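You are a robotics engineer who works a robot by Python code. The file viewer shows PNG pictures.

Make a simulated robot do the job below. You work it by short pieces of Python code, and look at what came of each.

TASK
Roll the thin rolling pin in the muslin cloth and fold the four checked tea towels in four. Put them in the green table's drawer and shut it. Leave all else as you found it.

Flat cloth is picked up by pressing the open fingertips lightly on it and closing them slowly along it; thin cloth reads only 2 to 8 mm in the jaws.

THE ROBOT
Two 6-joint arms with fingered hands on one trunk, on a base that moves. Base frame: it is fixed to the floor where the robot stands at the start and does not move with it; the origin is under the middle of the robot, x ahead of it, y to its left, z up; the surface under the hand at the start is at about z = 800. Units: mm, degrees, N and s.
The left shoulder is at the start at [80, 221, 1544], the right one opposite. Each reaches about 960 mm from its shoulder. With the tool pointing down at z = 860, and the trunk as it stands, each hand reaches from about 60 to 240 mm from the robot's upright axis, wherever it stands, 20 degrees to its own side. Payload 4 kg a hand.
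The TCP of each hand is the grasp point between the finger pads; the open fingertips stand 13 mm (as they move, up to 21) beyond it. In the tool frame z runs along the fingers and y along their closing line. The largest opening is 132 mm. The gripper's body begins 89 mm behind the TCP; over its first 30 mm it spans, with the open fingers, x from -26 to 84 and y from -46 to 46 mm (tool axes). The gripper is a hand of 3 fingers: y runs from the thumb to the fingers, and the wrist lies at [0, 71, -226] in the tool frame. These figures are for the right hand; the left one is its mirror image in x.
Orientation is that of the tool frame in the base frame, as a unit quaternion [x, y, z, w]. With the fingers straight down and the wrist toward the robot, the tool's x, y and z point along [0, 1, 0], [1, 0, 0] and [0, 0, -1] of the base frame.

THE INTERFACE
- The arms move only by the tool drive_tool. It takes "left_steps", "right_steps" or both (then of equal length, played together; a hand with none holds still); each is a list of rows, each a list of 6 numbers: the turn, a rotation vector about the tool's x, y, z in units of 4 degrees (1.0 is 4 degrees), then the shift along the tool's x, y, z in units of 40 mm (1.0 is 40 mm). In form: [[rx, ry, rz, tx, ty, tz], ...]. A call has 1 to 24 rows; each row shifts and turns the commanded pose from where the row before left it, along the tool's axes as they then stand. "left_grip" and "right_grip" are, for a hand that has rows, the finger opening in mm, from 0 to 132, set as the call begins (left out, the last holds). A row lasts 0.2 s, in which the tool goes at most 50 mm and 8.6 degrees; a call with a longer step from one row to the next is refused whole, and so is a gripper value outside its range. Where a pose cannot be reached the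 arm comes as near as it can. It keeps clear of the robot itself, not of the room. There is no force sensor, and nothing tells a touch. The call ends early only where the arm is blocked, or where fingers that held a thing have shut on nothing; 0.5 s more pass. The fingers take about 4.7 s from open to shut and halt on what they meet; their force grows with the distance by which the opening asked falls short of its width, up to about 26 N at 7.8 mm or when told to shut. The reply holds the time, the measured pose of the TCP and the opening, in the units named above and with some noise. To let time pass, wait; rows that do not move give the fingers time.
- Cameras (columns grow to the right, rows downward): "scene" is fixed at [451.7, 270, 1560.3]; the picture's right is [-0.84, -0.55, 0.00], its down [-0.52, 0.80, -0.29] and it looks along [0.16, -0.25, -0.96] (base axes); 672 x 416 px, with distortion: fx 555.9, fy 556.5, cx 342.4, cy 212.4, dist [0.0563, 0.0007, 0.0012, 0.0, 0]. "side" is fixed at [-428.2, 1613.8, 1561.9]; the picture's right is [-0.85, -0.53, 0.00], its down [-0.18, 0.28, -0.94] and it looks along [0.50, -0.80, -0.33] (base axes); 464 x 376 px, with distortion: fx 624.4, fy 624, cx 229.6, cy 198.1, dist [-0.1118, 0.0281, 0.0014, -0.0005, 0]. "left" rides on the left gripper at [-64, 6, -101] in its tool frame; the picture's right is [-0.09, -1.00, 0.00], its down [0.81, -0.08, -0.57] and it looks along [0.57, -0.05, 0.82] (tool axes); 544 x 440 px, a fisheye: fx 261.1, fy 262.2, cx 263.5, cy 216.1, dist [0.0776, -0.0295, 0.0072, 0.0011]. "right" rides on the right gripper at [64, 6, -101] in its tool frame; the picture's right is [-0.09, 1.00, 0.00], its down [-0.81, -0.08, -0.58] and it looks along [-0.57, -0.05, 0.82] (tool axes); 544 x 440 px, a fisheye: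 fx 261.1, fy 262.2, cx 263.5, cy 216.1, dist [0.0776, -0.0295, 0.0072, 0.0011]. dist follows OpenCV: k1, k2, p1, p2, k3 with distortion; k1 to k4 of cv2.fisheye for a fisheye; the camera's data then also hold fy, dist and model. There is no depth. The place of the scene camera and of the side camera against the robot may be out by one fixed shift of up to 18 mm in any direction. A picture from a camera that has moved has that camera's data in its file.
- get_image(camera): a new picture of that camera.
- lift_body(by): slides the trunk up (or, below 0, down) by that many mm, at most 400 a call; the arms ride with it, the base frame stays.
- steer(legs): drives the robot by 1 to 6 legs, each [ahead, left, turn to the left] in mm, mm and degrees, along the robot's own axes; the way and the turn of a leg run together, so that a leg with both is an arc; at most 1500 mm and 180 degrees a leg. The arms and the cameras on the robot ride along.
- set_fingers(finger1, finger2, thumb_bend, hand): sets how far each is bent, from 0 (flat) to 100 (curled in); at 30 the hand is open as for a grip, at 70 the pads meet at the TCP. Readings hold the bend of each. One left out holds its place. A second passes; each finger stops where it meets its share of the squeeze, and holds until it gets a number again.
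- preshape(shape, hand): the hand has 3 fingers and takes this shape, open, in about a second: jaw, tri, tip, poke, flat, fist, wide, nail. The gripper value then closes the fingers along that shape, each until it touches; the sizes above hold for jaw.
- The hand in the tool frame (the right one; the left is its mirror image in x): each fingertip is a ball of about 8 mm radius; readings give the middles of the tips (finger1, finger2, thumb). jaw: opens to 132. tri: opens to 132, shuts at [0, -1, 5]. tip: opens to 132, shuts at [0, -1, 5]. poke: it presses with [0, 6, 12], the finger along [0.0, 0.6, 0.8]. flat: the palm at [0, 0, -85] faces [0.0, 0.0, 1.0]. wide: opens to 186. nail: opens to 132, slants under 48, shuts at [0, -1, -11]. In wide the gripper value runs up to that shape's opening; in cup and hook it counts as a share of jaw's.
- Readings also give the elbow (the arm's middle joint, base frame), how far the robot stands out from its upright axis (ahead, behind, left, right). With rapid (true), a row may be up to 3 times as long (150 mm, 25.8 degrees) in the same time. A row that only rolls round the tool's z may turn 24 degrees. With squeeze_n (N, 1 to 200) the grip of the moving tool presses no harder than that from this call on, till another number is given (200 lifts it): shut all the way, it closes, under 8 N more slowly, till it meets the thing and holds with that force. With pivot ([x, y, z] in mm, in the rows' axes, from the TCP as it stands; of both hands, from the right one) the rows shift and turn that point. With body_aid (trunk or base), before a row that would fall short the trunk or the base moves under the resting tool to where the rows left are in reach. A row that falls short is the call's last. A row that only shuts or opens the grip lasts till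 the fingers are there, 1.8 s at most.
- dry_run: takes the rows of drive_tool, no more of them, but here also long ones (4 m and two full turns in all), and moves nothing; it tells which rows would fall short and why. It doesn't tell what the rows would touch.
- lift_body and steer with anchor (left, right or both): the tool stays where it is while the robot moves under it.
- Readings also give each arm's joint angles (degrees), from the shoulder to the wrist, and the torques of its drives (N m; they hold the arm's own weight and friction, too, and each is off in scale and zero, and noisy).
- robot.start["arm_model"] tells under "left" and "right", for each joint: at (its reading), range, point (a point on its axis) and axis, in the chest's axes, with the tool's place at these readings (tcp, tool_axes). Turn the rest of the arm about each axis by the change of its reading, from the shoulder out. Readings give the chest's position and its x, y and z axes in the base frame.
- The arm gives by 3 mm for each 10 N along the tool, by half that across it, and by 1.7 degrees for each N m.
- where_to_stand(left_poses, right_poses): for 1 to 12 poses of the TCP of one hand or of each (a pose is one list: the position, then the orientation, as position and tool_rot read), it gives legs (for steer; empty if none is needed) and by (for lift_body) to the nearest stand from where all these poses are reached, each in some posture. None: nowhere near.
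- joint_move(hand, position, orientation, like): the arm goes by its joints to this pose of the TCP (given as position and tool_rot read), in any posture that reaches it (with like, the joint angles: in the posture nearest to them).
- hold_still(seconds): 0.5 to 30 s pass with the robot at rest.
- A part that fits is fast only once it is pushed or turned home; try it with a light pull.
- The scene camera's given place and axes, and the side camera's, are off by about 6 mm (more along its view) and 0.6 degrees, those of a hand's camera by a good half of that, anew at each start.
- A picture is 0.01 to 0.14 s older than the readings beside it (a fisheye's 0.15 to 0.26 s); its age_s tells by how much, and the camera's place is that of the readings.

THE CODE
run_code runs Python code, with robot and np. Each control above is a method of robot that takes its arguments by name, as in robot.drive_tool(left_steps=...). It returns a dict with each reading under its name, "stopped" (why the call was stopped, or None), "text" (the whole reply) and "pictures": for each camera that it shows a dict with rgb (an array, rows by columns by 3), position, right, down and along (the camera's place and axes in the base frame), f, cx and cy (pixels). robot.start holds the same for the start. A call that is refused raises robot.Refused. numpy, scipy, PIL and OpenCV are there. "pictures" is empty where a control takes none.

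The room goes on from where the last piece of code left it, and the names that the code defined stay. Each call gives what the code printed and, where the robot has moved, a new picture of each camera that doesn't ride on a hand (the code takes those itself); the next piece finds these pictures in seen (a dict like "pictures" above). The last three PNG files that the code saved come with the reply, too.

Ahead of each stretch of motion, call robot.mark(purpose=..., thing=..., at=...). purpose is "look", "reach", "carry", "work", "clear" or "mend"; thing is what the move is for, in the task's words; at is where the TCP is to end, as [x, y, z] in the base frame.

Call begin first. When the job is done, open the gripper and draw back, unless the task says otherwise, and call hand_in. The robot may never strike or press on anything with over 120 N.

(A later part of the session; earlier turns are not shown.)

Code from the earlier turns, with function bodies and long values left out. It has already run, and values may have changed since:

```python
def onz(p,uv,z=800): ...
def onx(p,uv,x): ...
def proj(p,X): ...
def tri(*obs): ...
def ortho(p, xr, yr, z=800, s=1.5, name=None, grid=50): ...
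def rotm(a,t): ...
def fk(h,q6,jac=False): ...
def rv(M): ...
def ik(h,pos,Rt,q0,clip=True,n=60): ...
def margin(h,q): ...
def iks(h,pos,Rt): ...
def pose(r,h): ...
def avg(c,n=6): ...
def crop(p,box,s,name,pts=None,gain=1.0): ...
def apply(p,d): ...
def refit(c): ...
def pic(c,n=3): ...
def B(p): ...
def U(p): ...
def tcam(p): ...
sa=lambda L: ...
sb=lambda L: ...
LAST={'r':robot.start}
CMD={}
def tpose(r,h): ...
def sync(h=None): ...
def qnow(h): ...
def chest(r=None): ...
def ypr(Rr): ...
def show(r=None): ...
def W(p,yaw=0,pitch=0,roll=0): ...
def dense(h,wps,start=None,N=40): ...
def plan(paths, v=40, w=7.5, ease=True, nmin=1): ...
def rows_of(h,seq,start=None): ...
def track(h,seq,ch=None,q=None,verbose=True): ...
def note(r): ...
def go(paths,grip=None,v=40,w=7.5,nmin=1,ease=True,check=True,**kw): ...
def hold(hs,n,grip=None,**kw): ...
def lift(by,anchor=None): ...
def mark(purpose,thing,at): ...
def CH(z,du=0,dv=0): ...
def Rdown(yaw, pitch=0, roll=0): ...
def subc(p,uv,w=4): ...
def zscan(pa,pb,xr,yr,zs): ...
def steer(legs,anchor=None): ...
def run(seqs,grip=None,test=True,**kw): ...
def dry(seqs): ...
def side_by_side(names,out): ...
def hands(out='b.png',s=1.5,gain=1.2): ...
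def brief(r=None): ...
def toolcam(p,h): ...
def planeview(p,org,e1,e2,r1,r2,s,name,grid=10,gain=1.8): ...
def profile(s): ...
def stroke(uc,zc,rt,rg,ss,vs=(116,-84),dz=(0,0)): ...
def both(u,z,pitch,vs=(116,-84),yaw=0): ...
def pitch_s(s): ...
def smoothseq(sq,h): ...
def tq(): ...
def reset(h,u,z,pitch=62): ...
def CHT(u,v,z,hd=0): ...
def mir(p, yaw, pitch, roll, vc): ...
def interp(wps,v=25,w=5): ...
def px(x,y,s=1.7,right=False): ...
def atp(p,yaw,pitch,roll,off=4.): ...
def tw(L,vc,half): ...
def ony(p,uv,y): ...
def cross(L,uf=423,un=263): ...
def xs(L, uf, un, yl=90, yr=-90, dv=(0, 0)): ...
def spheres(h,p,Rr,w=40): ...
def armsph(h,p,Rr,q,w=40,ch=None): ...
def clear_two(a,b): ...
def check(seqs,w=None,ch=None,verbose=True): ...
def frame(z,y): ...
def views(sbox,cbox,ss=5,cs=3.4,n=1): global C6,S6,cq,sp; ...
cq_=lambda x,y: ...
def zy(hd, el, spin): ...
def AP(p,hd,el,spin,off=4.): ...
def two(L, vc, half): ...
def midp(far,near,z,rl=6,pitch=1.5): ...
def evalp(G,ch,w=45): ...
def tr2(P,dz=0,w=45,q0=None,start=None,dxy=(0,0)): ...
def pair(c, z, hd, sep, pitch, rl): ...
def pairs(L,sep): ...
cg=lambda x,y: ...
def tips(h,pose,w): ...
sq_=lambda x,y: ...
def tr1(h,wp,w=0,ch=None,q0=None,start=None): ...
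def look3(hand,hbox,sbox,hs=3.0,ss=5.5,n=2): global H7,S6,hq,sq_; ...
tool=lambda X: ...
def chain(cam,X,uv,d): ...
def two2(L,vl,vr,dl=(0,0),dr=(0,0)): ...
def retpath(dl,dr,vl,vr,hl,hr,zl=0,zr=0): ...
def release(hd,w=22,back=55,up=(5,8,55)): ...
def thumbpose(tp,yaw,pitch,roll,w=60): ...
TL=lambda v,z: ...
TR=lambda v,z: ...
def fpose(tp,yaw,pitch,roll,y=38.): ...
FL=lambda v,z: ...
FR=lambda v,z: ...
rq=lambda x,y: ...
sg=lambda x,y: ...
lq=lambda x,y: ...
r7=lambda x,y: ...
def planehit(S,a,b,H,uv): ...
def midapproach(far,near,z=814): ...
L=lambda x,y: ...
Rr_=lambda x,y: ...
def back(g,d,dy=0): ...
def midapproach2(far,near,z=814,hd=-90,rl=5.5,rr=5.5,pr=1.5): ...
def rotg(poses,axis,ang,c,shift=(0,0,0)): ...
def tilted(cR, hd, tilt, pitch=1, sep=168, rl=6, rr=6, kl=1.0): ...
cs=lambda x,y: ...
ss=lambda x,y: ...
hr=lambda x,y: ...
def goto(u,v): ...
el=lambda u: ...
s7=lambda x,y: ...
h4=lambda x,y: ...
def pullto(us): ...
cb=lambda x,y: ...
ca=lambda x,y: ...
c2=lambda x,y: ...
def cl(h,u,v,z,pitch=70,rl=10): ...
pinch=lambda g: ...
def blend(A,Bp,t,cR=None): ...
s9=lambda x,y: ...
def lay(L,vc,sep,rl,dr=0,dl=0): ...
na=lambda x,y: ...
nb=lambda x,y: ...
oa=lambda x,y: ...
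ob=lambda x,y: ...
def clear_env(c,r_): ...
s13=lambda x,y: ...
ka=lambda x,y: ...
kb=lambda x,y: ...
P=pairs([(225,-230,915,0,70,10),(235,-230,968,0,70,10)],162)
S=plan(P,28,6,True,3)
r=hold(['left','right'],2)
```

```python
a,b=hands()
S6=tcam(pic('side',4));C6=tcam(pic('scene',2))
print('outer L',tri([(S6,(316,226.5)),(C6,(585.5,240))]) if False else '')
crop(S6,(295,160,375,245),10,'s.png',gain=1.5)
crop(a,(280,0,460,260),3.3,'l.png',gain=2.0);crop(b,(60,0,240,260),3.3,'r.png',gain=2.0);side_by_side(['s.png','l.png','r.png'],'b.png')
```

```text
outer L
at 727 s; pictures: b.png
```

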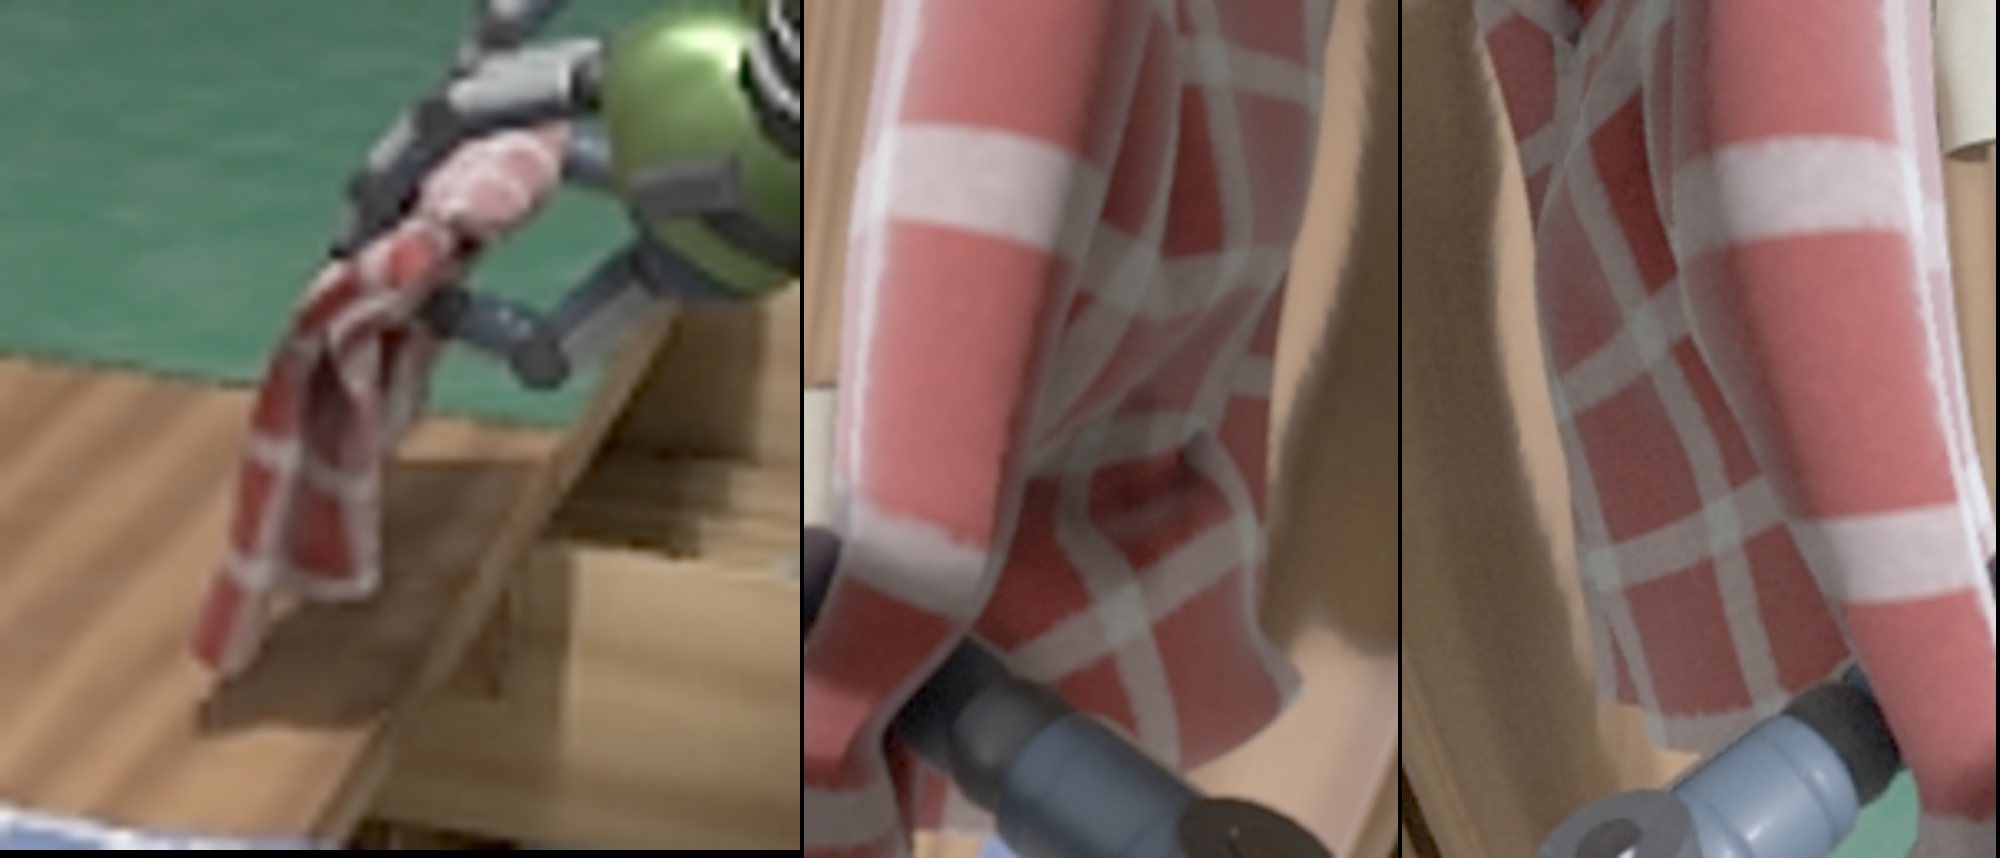

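```python
print('outer L',tri((S6,(315.2,226.5)),(C6,(585.5,240))))
print('inner L',tri((S6,(332,219)),(a,(429.8,208.6))))
print('inner L pleat', onz(a,[(280+(1195-804)/3.3,440/3.3)],840), onz(a,[(280+(1195-804)/3.3,440/3.3)],860))
for z in (820,830,840): print(z,onz(b,[(60+(1650-1402)/3.3,750/3.3),(60+(1600-1402)/3.3,700/3.3)],z).round(0), onz(a,[(429.8,208.6),(280+(1270-804)/3.3,400/3.3),(280+(1335-804)/3.3,5/3.3)],z).round(0).tolist())
crop(C6,(560,60,672,260),6,'c.png',gain=1.6)
crop(a,(180,0,480,330),3,'l.png',gain=2.2);crop(b,(60,0,360,330),3,'r.png',gain=2.2);side_by_side(['l.png','r.png'],'b.png')
```

```text
outer L (array([ 268.3, -120.6,  822.5]), [0.1, 0.1])
inner L (array([ 221.9, -141.9,  847.8]), [1.0, 1.0])
inner L pleat [[ 274.1 -183.9  840. ]] [[ 257.1 -185.   860. ]]
820 [[ 274. -361.  820.]
 [ 262. -340.  820.]] [[239.0, -133.0, 820.0], [269.0, -197.0, 820.0], [266.0, -300.0, 820.0]]
830 [[ 266. -356.  830.]
 [ 256. -336.  830.]] [[233.0, -136.0, 830.0], [262.0, -197.0, 830.0], [259.0, -294.0, 830.0]]
840 [[ 259. -351.  840.]
 [ 249. -332.  840.]] [[228.0, -139.0, 840.0], [255.0, -197.0, 840.0], [251.0, -289.0, 840.0]]
at 727 s; pictures: c.png, b.png
```

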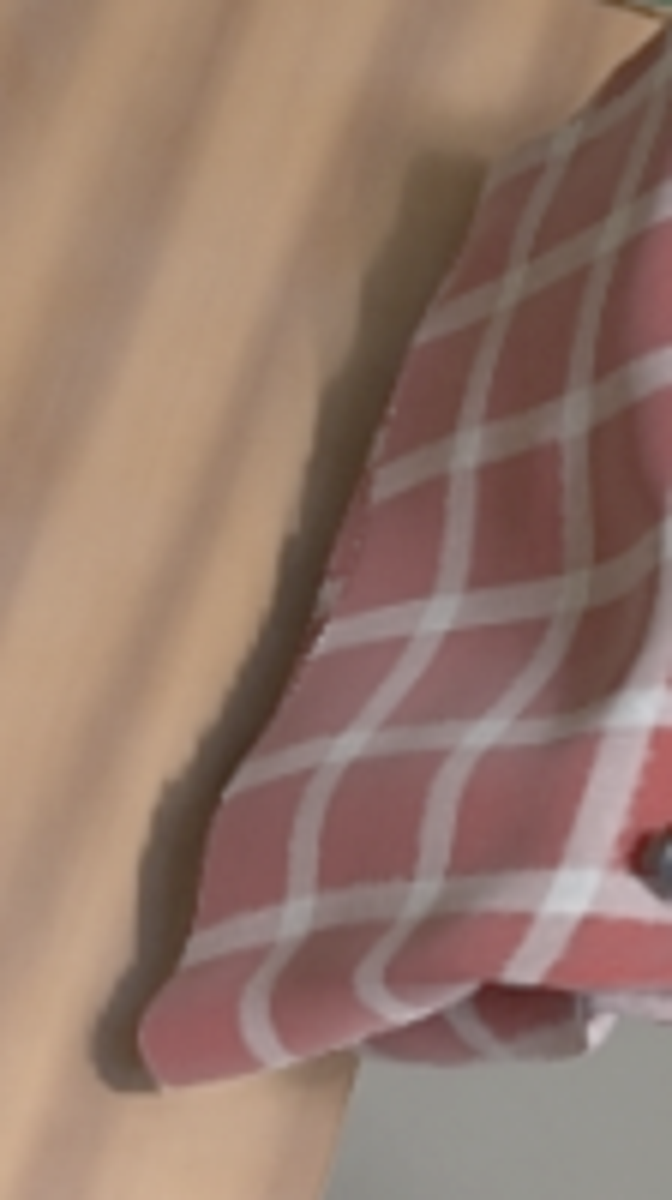

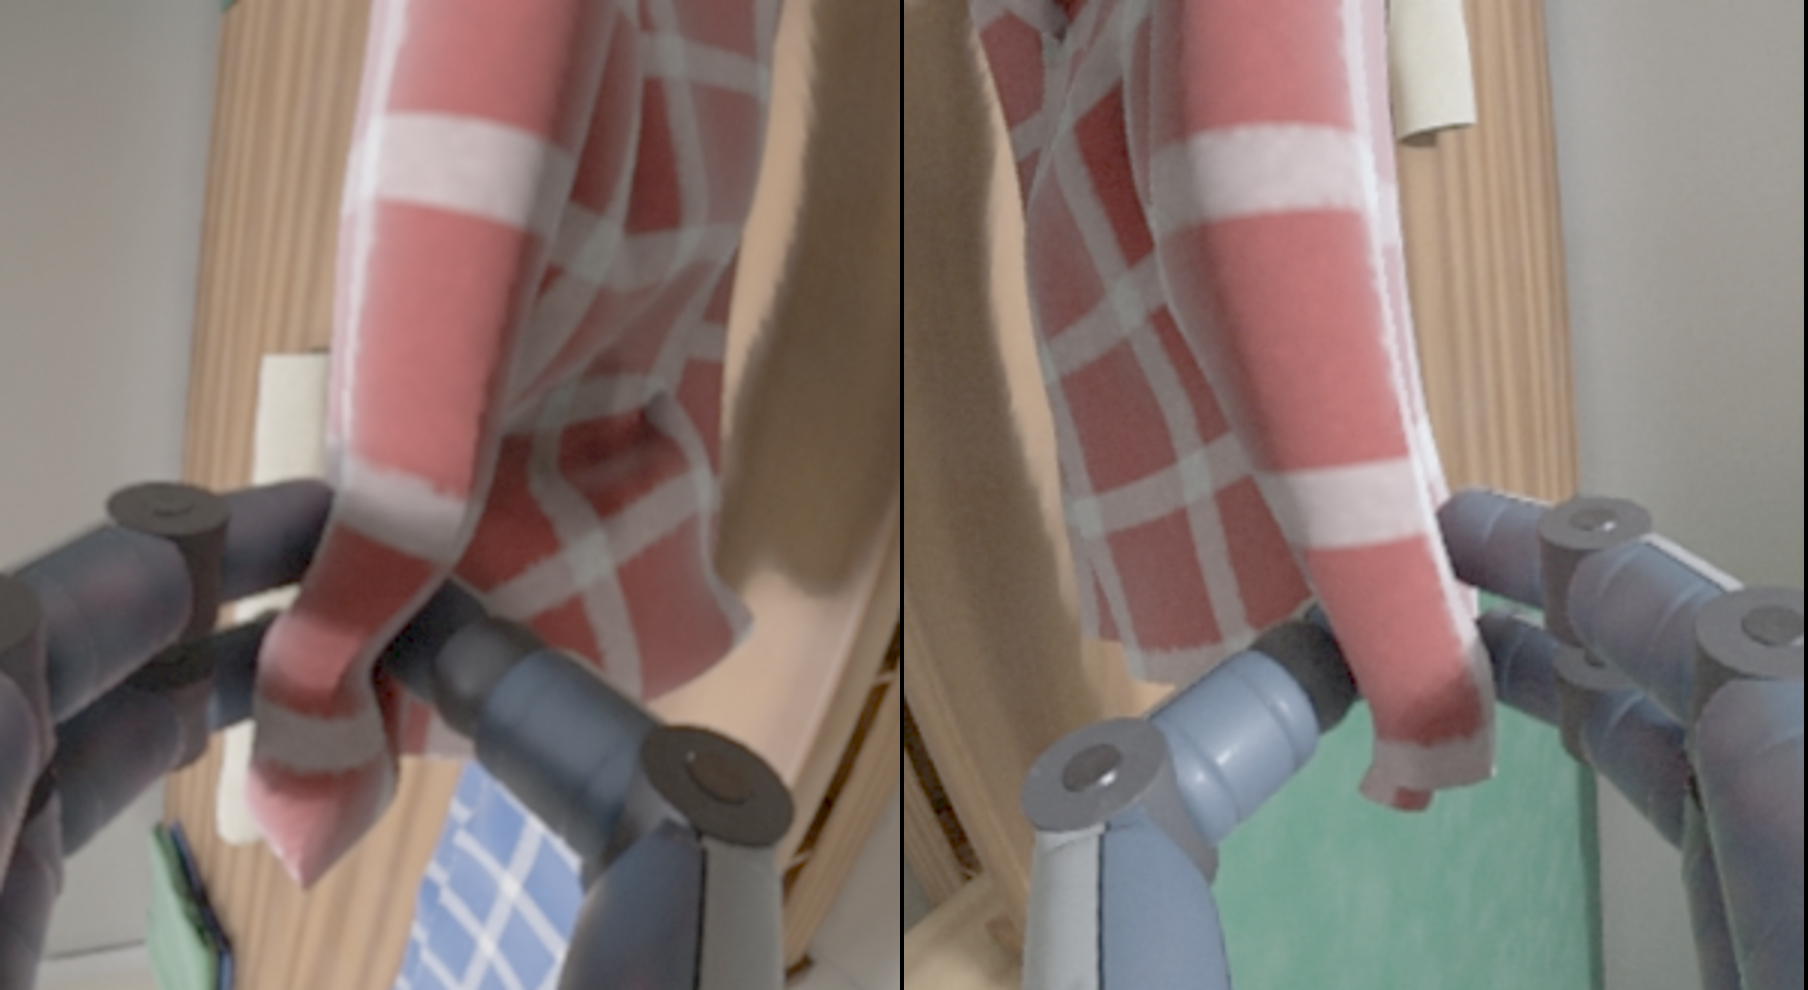

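```python
mark('carry','red tea towel',(140,-705,850))
r=goto(-480,-660)
print(chest()[0],{h:CMD[h][0].round(0) for h in CMD})
P=lay([(150,955,71),(128,900,73),(132,850,76)],-705,162,10,0)
S=plan(P,28,6,True,1)
o=check(S)
if min(o['left']['env'],o['right']['env'])>8:
    r=run(S)
    r=hold(['left','right'],1)
for h in ['left','right']:
    print(h, tpose(r,h)[0].round(1), r[h+'_width'])
a,b=hands(gain=1.6)
S6=tcam(pic('side',4));crop(S6,(330,140,464,270),8,'s.png',gain=1.5)
```

```text
[-478.8 -658.2 1370.7] {'left': array([ 229., -625.,  969.]), 'right': array([ 230., -787.,  969.])}
{'left': {'err': 0.2, 'marg': 33, 'step': 6, 'env': 83, 'qend': [-24, -3, 95, -8, -57, 17]}, 'right': {'err': 0.2, 'marg': 32, 'step': 6, 'env': 83, 'qend': [-9, -7, 100, 3, -57, -1]}, 'two': 29}
left [ 128.1 -624.5  850.8] 11.4
right [ 127.7 -788.   851.2] 4.4
at 734 s; pictures: scene, side, b.png, s.png
```

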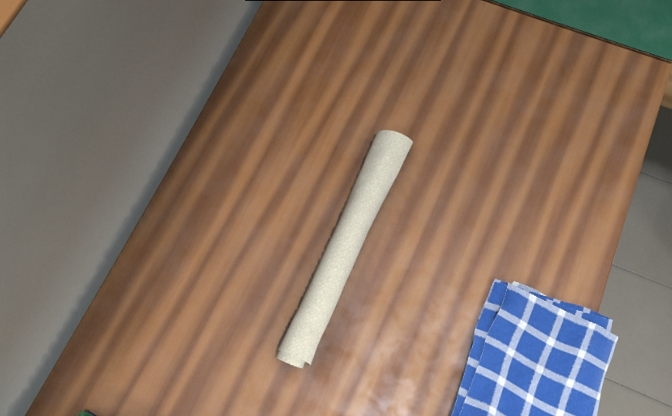

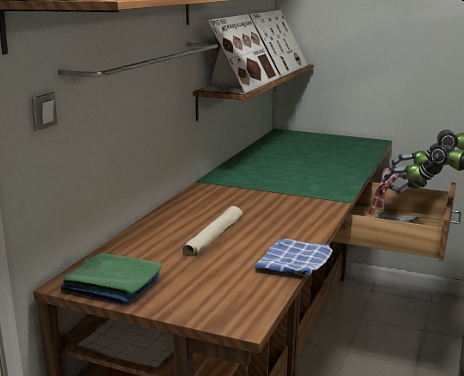

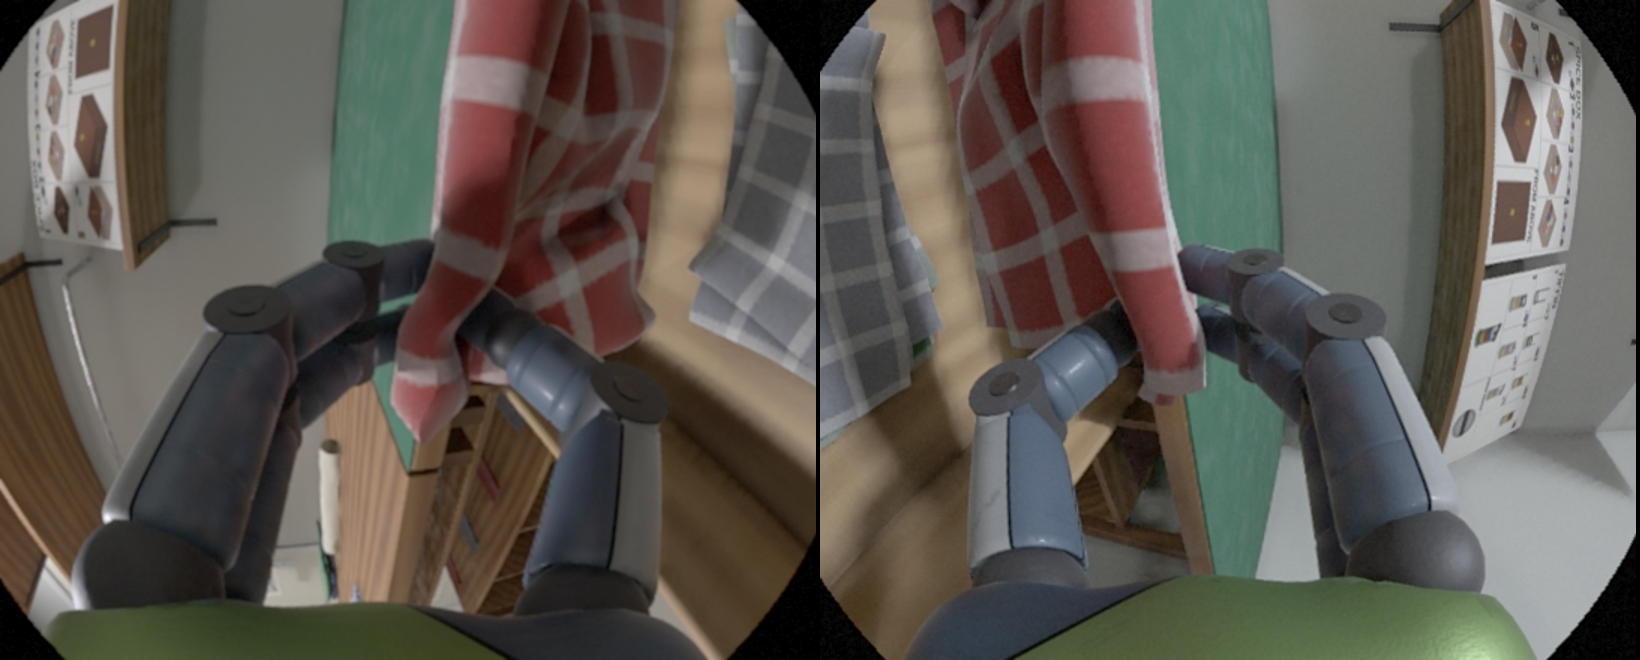

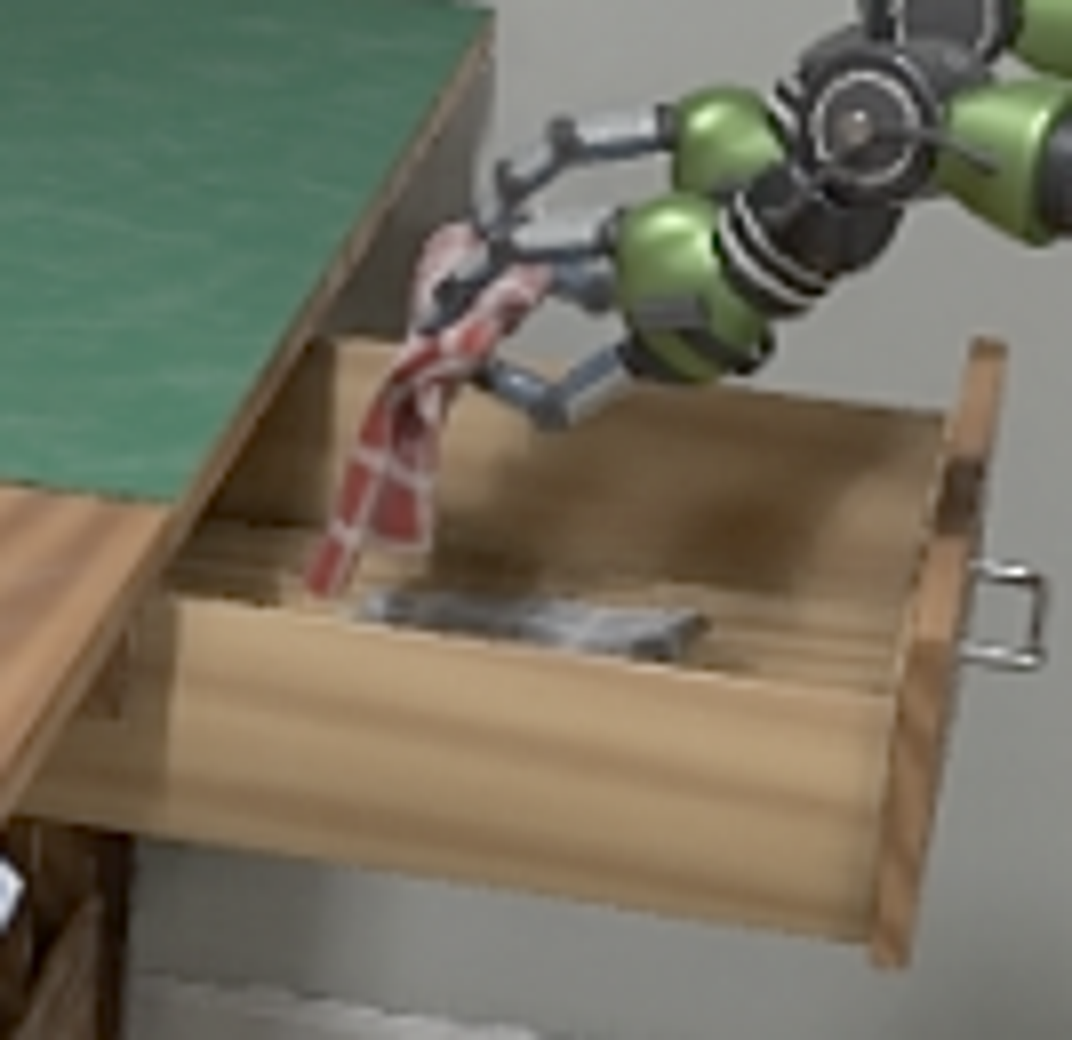

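```python
def layv(L,sep,rl=10,dr=0,dl=0):
    P=pairs([(u,v,z,0,p_,rl) for u,v,z,p_ in L],sep)
    P['right']=[(p_+np.array([dr,0,0]),R_) for p_,R_ in P['right']];P['left']=[(p_+np.array([dl,0,0]),R_) for p_,R_ in P['left']];return P
P=layv([(163,-698,808,77),(172,-696,782,78),(165,-700,765,77),(143,-710,753,72)],162)
S=plan(P,18,6,True,1)
o=check(S)
mark('carry','red tea towel',(46,-721,677))
if min(o['left']['env'],o['right']['env'])>8:
    r=run(S)
for h in ['left','right']:
    print(h, tpose(r,h)[0].round(1), r[h+'_width'])
a,b=hands(gain=1.9)
S6=tcam(pic('side',4));crop(S6,(330,140,464,270),8,'s.png',gain=1.5)
```

```text
{'left': {'err': 0.3, 'marg': 54, 'step': 5, 'env': 27, 'qend': [-23, 3, 75, -6, -46, 17]}, 'right': {'err': 0.2, 'marg': 50, 'step': 5, 'env': 27, 'qend': [-8, -1, 80, 5, -46, -3]}, 'two': 29}
left [ 139.2 -628.9  753.8] 11.4
right [ 139.3 -792.7  754. ] 4.4
at 736 s; pictures: scene, side, b.png, s.png
```

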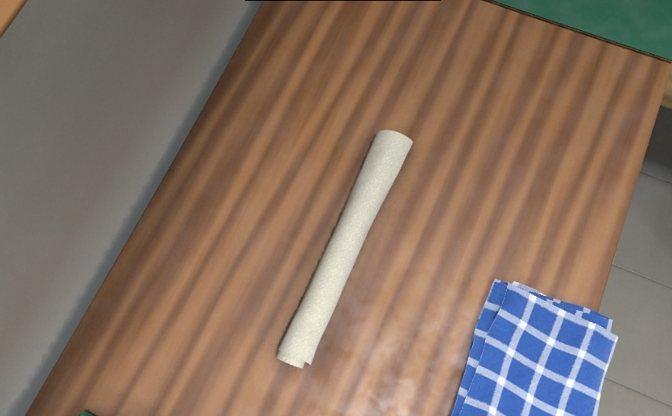

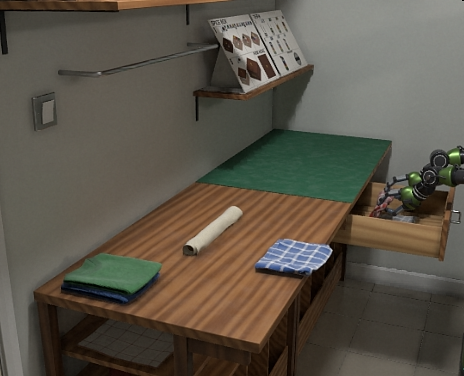

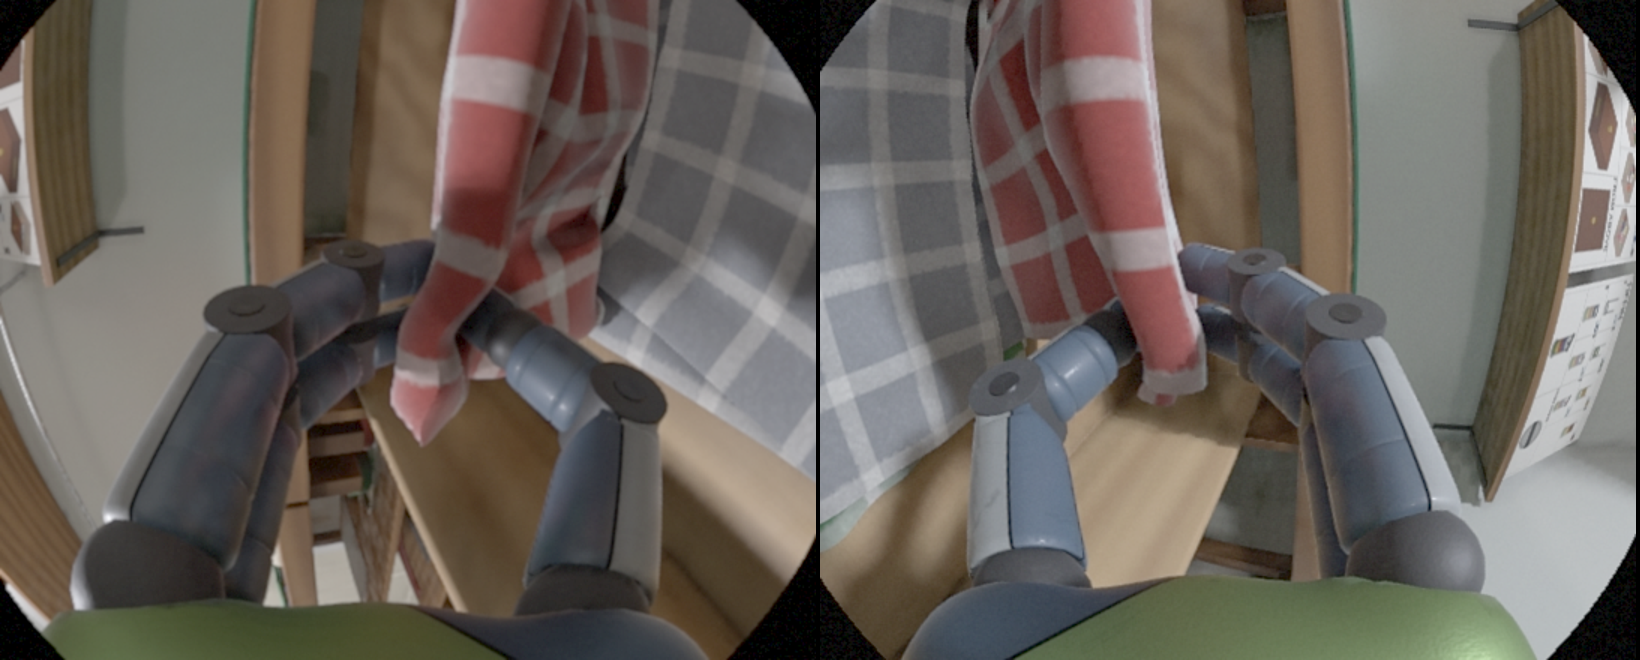

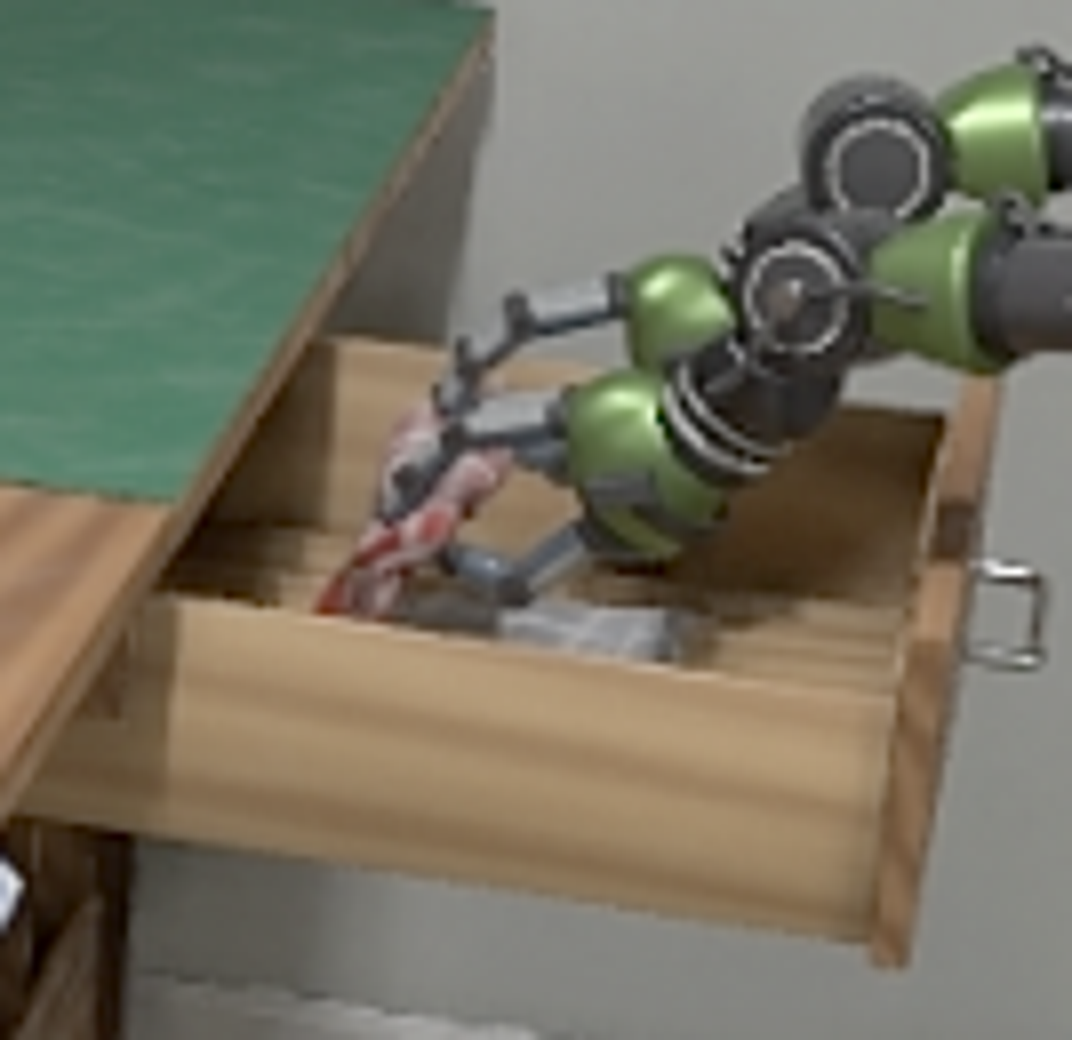

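```python
P=layv([(115,-718,739,62),(87,-722,716,52)],162)
S=plan(P,18,6,True,1)
o=check(S)
if min(o['left']['env'],o['right']['env'])>8:
    r=run(S)
for h in ['left','right']:
    print(h, tpose(r,h)[0].round(1), r[h+'_width'])
a,b=hands(gain=1.9)
S6=tcam(pic('side',4));crop(S6,(330,140,464,270),8,'s.png',gain=1.5)
```

```text
{'left': {'err': 0.1, 'marg': 47, 'step': 6, 'env': 56, 'qend': [-24, 3, 78, 2, -68, 16]}, 'right': {'err': 0.2, 'marg': 45, 'step': 6, 'env': 56, 'qend': [-6, -2, 84, 7, -70, -3]}, 'two': 29}
left [  83.6 -640.9  718.5] 11.4
right [  83.9 -804.7  718.4] 4.4
at 738 s; pictures: scene, side, b.png, s.png
```

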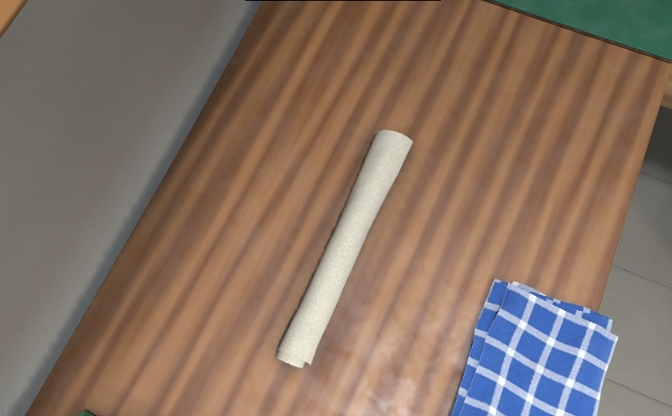

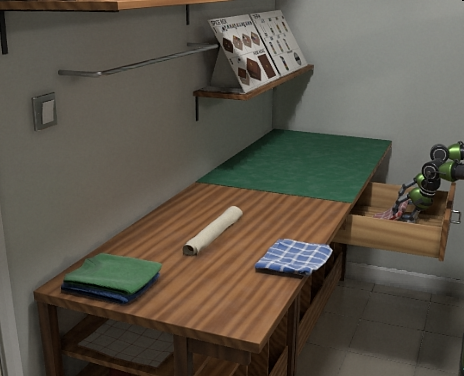

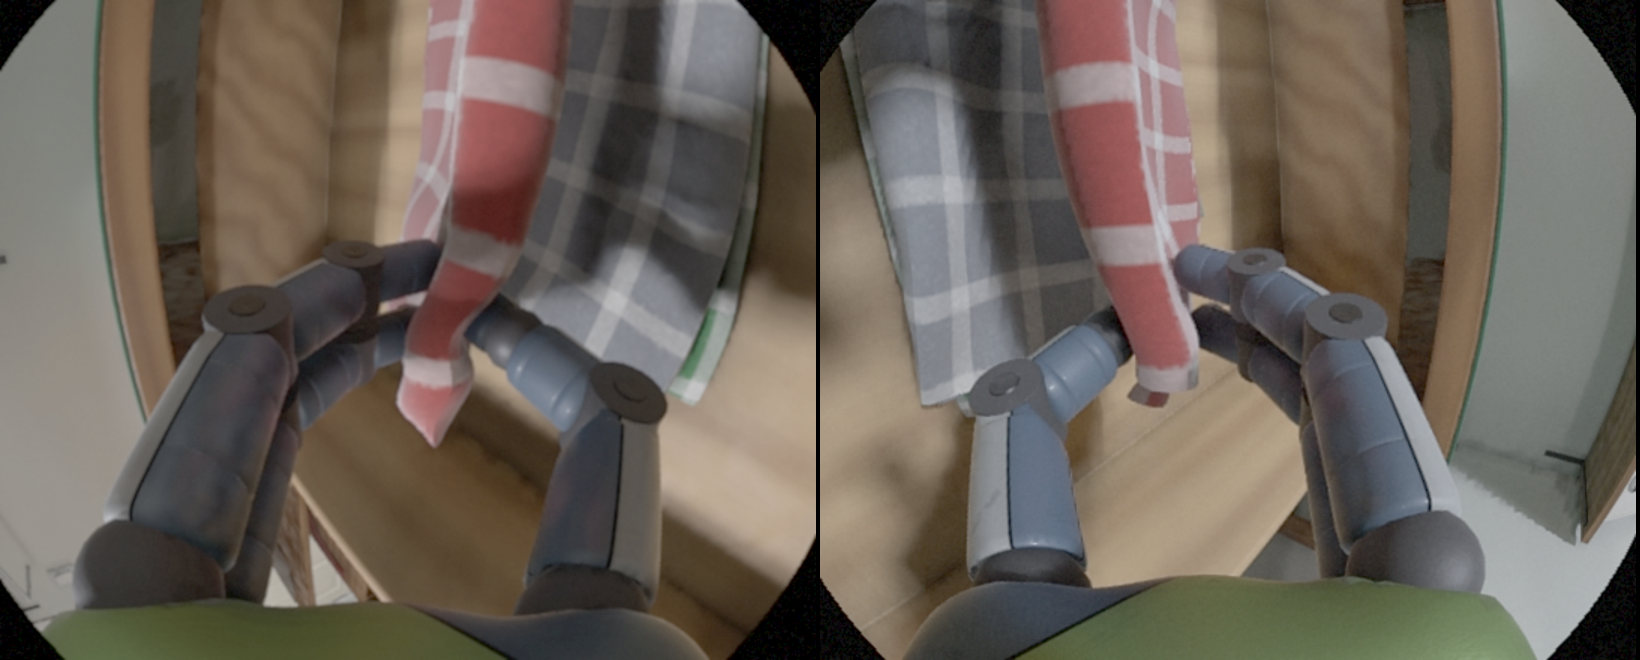

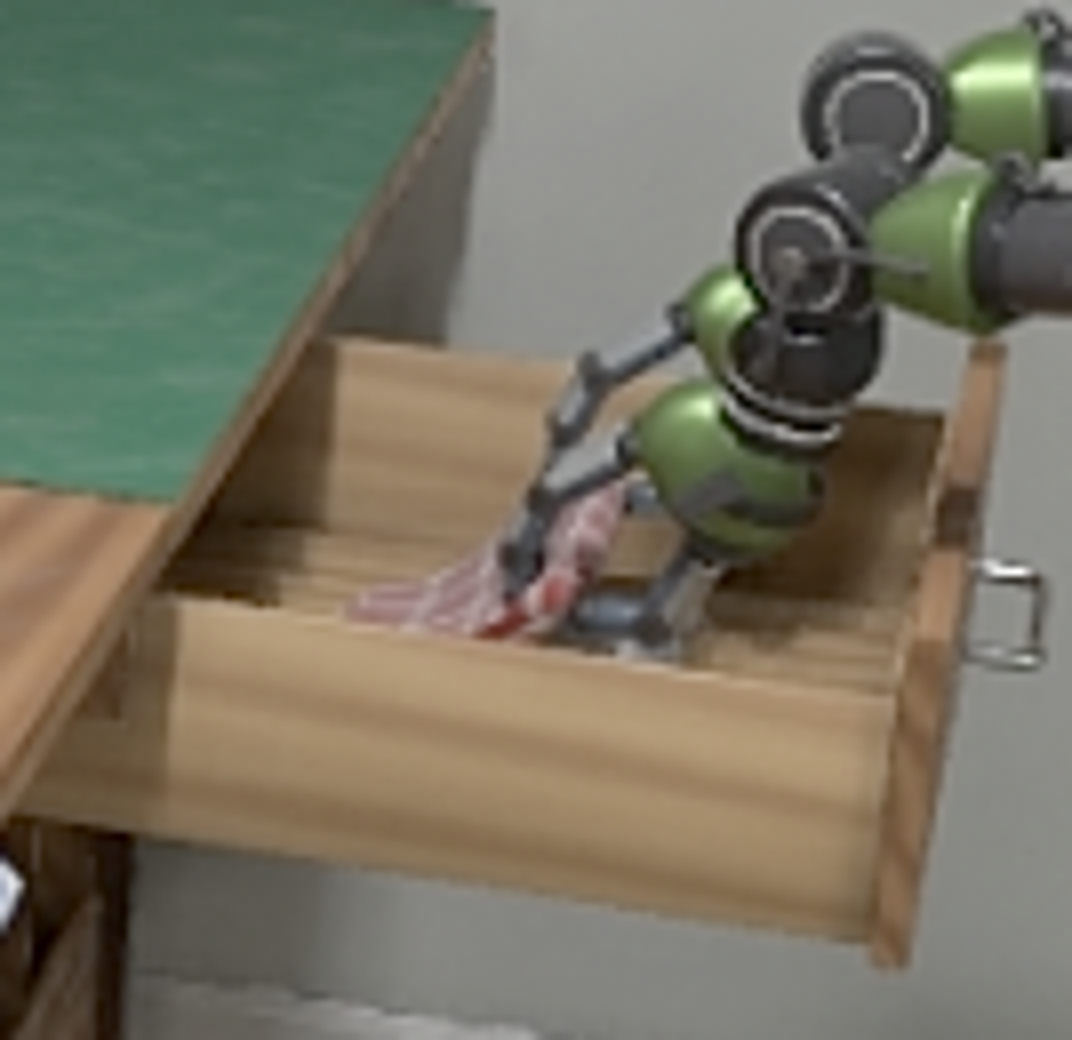

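```python
for z in (640,650):
    print(z,onz(a,[L(752,100),L(722,270),L(680,375),L(690,400)],z).round(0).tolist(),onz(b,[Rr_(868,100),Rr_(895,250),Rr_(922,402)],z).round(0).tolist())
ims=[]
for z in (645,):
    for cam in (a,b):
        pass
print(tips('left',CMD['left'],10),tips('right',CMD['right'],4))
for pp in [(62,691,43),(46,677,40),(40,676,38)]:
    print(pp,tips('left',cl('left',pp[0],-641,pp[1],pp[2]),25).tolist())
```

```text
640 [[13.0, -725.0, 640.0], [10.0, -668.0, 640.0], [11.0, -628.0, 640.0], [3.0, -620.0, 640.0]] [[16.0, -721.0, 640.0], [14.0, -772.0, 640.0], [4.0, -827.0, 640.0]]
650 [[12.0, -723.0, 650.0], [9.0, -670.0, 650.0], [10.0, -632.0, 650.0], [3.0, -625.0, 650.0]] [[15.0, -723.0, 650.0], [13.0, -771.0, 650.0], [3.0, -822.0, 650.0]]
(p, xr, yr, z=800, s=1.5, name=None, grid=50)
[[  97. -629.  724.]
 [  94. -653.  727.]
 [  79. -641.  706.]
 [  50. -637.  707.]
 [  20. -632.  708.]] [[  92. -791.  725.]
 [  96. -815.  722.]
 [  81. -803.  708.]
 [  51. -807.  708.]
 [  21. -812.  709.]]
(62, 691, 43) [[79.0, -629.0, 703.0], [76.0, -653.0, 706.0], [47.0, -641.0, 677.0], [19.0, -637.0, 684.0], [-9.0, -632.0, 691.0]]
(46, 677, 40) [[64.0, -629.0, 688.0], [61.0, -653.0, 691.0], [30.0, -641.0, 664.0], [3.0, -637.0, 672.0], [-25.0, -632.0, 681.0]]
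(40, 676, 38) [[58.0, -629.0, 686.0], [55.0, -653.0, 689.0], [24.0, -641.0, 663.0], [-3.0, -637.0, 672.0], [-30.0, -632.0, 682.0]]
at 738 s; pictures: none, as the robot has not moved
```

```python
P=layv([(62,-722,693,44),(44,-722,679,40)],162)
S=plan(P,18,6,True,1)
o=check(S)
assert min(o['left']['env'],o['right']['env'])>8
r=run(S)
mark('clear','red tea towel',(60,-722,850))
r=hold(['left','right'],1,{'left':32,'right':30})
print(r['left_width'],r['right_width'],r['left_fingertips'],r['right_fingertips'])
P=layv([(28,-722,680,36),(10,-722,682,30),(2,-722,698,31),(8,-722,745,40)],162)
S=plan(P,20,6,True,1)
o=check(S,{'left':32,'right':32})
a,b=hands(gain=1.9)
```

```text
{'left': {'err': 0.3, 'marg': 39, 'step': 3, 'env': 33, 'qend': [-24, 4, 75, 7, -76, 16]}, 'right': {'err': 0.2, 'marg': 35, 'step': 3, 'env': 33, 'qend': [-6, -1, 81, 8, -80, -2]}, 'two': 29}
31.8 30.4 [[-12.0, 23.7, 4.7], [12.2, 23.9, 4.7], [-0.3, -24.7, 4.4]] [[11.5, 22.7, 5.2], [-11.8, 23.0, 5.2], [-0.2, -23.6, 4.2]]
{'left': {'err': 0.1, 'marg': 25, 'step': 6, 'env': 11, 'qend': [-27, -3, 94, 7, -88, 20]}, 'right': {'err': 0.2, 'marg': 22, 'step': 6, 'env': 11, 'qend': [-7, -9, 100, 8, -91, 0]}, 'two': 29}
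at 741 s; pictures: scene, side, b.png
```

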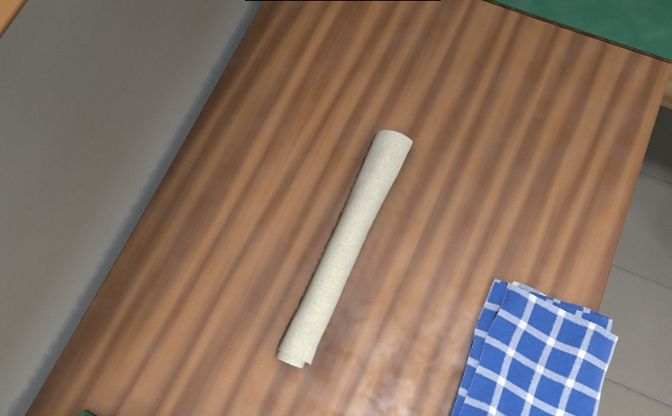

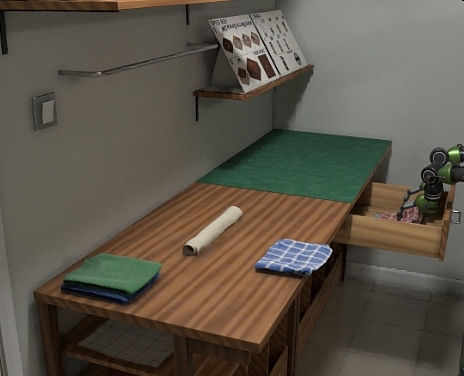

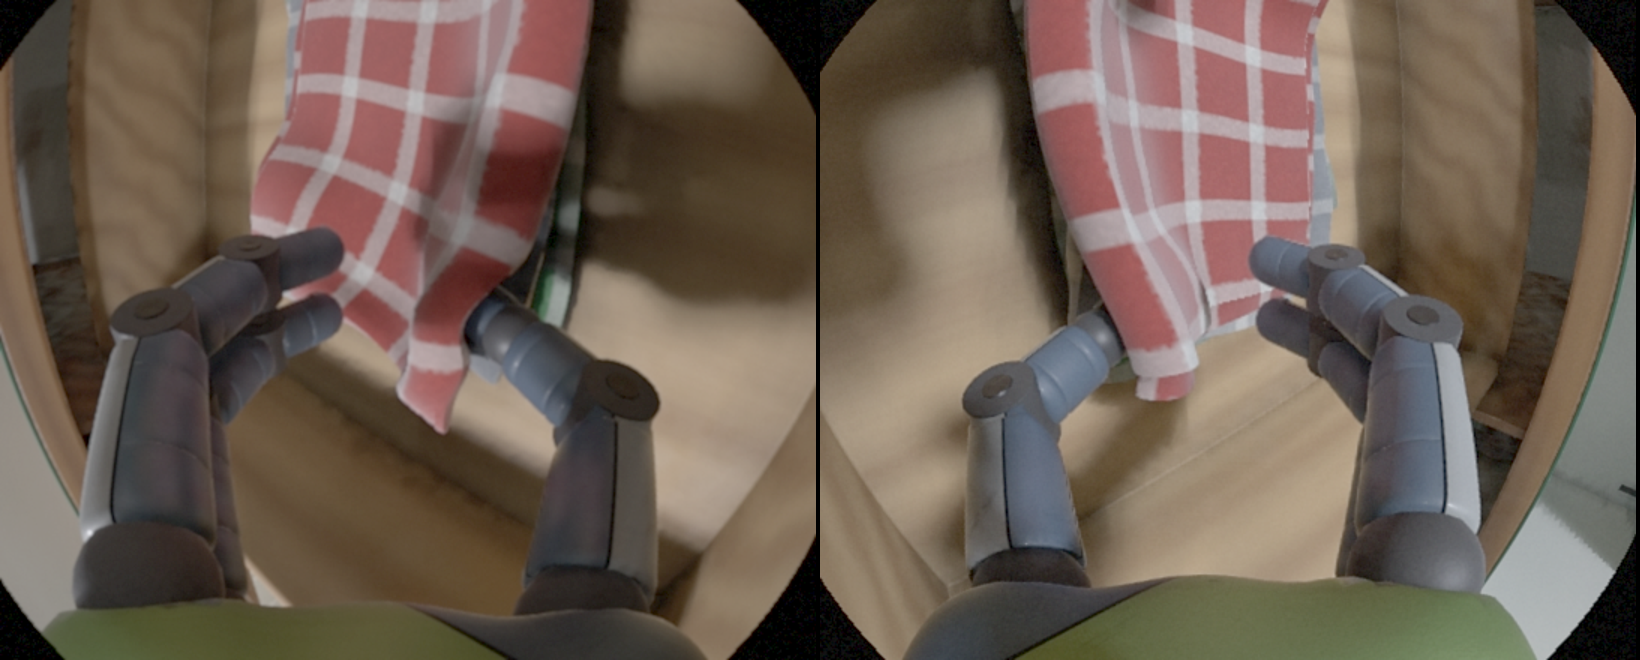

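```python
P=layv([(28,-722,680,36),(10,-722,682,30),(3,-722,698,31),(10,-722,750,40),(40,-722,805,50)],162)
S=plan(P,22,6,True,1)
o=check(S,{'left':32,'right':32})
assert min(o['left']['env'],o['right']['env'])>8
r=run(S)
a,b=hands(gain=1.7)
S6=tcam(pic('side',4));crop(S6,(330,140,464,270),8,'s.png',gain=1.5)
```

```text
{'left': {'err': 0.2, 'marg': 25, 'step': 6, 'env': 11, 'qend': [-27, -4, 102, 3, -86, 20]}, 'right': {'err': 0.3, 'marg': 22, 'step': 7, 'env': 11, 'qend': [-7, -10, 107, 6, -88, 0]}, 'two': 29}
at 743 s; pictures: scene, side, b.png, s.png
```

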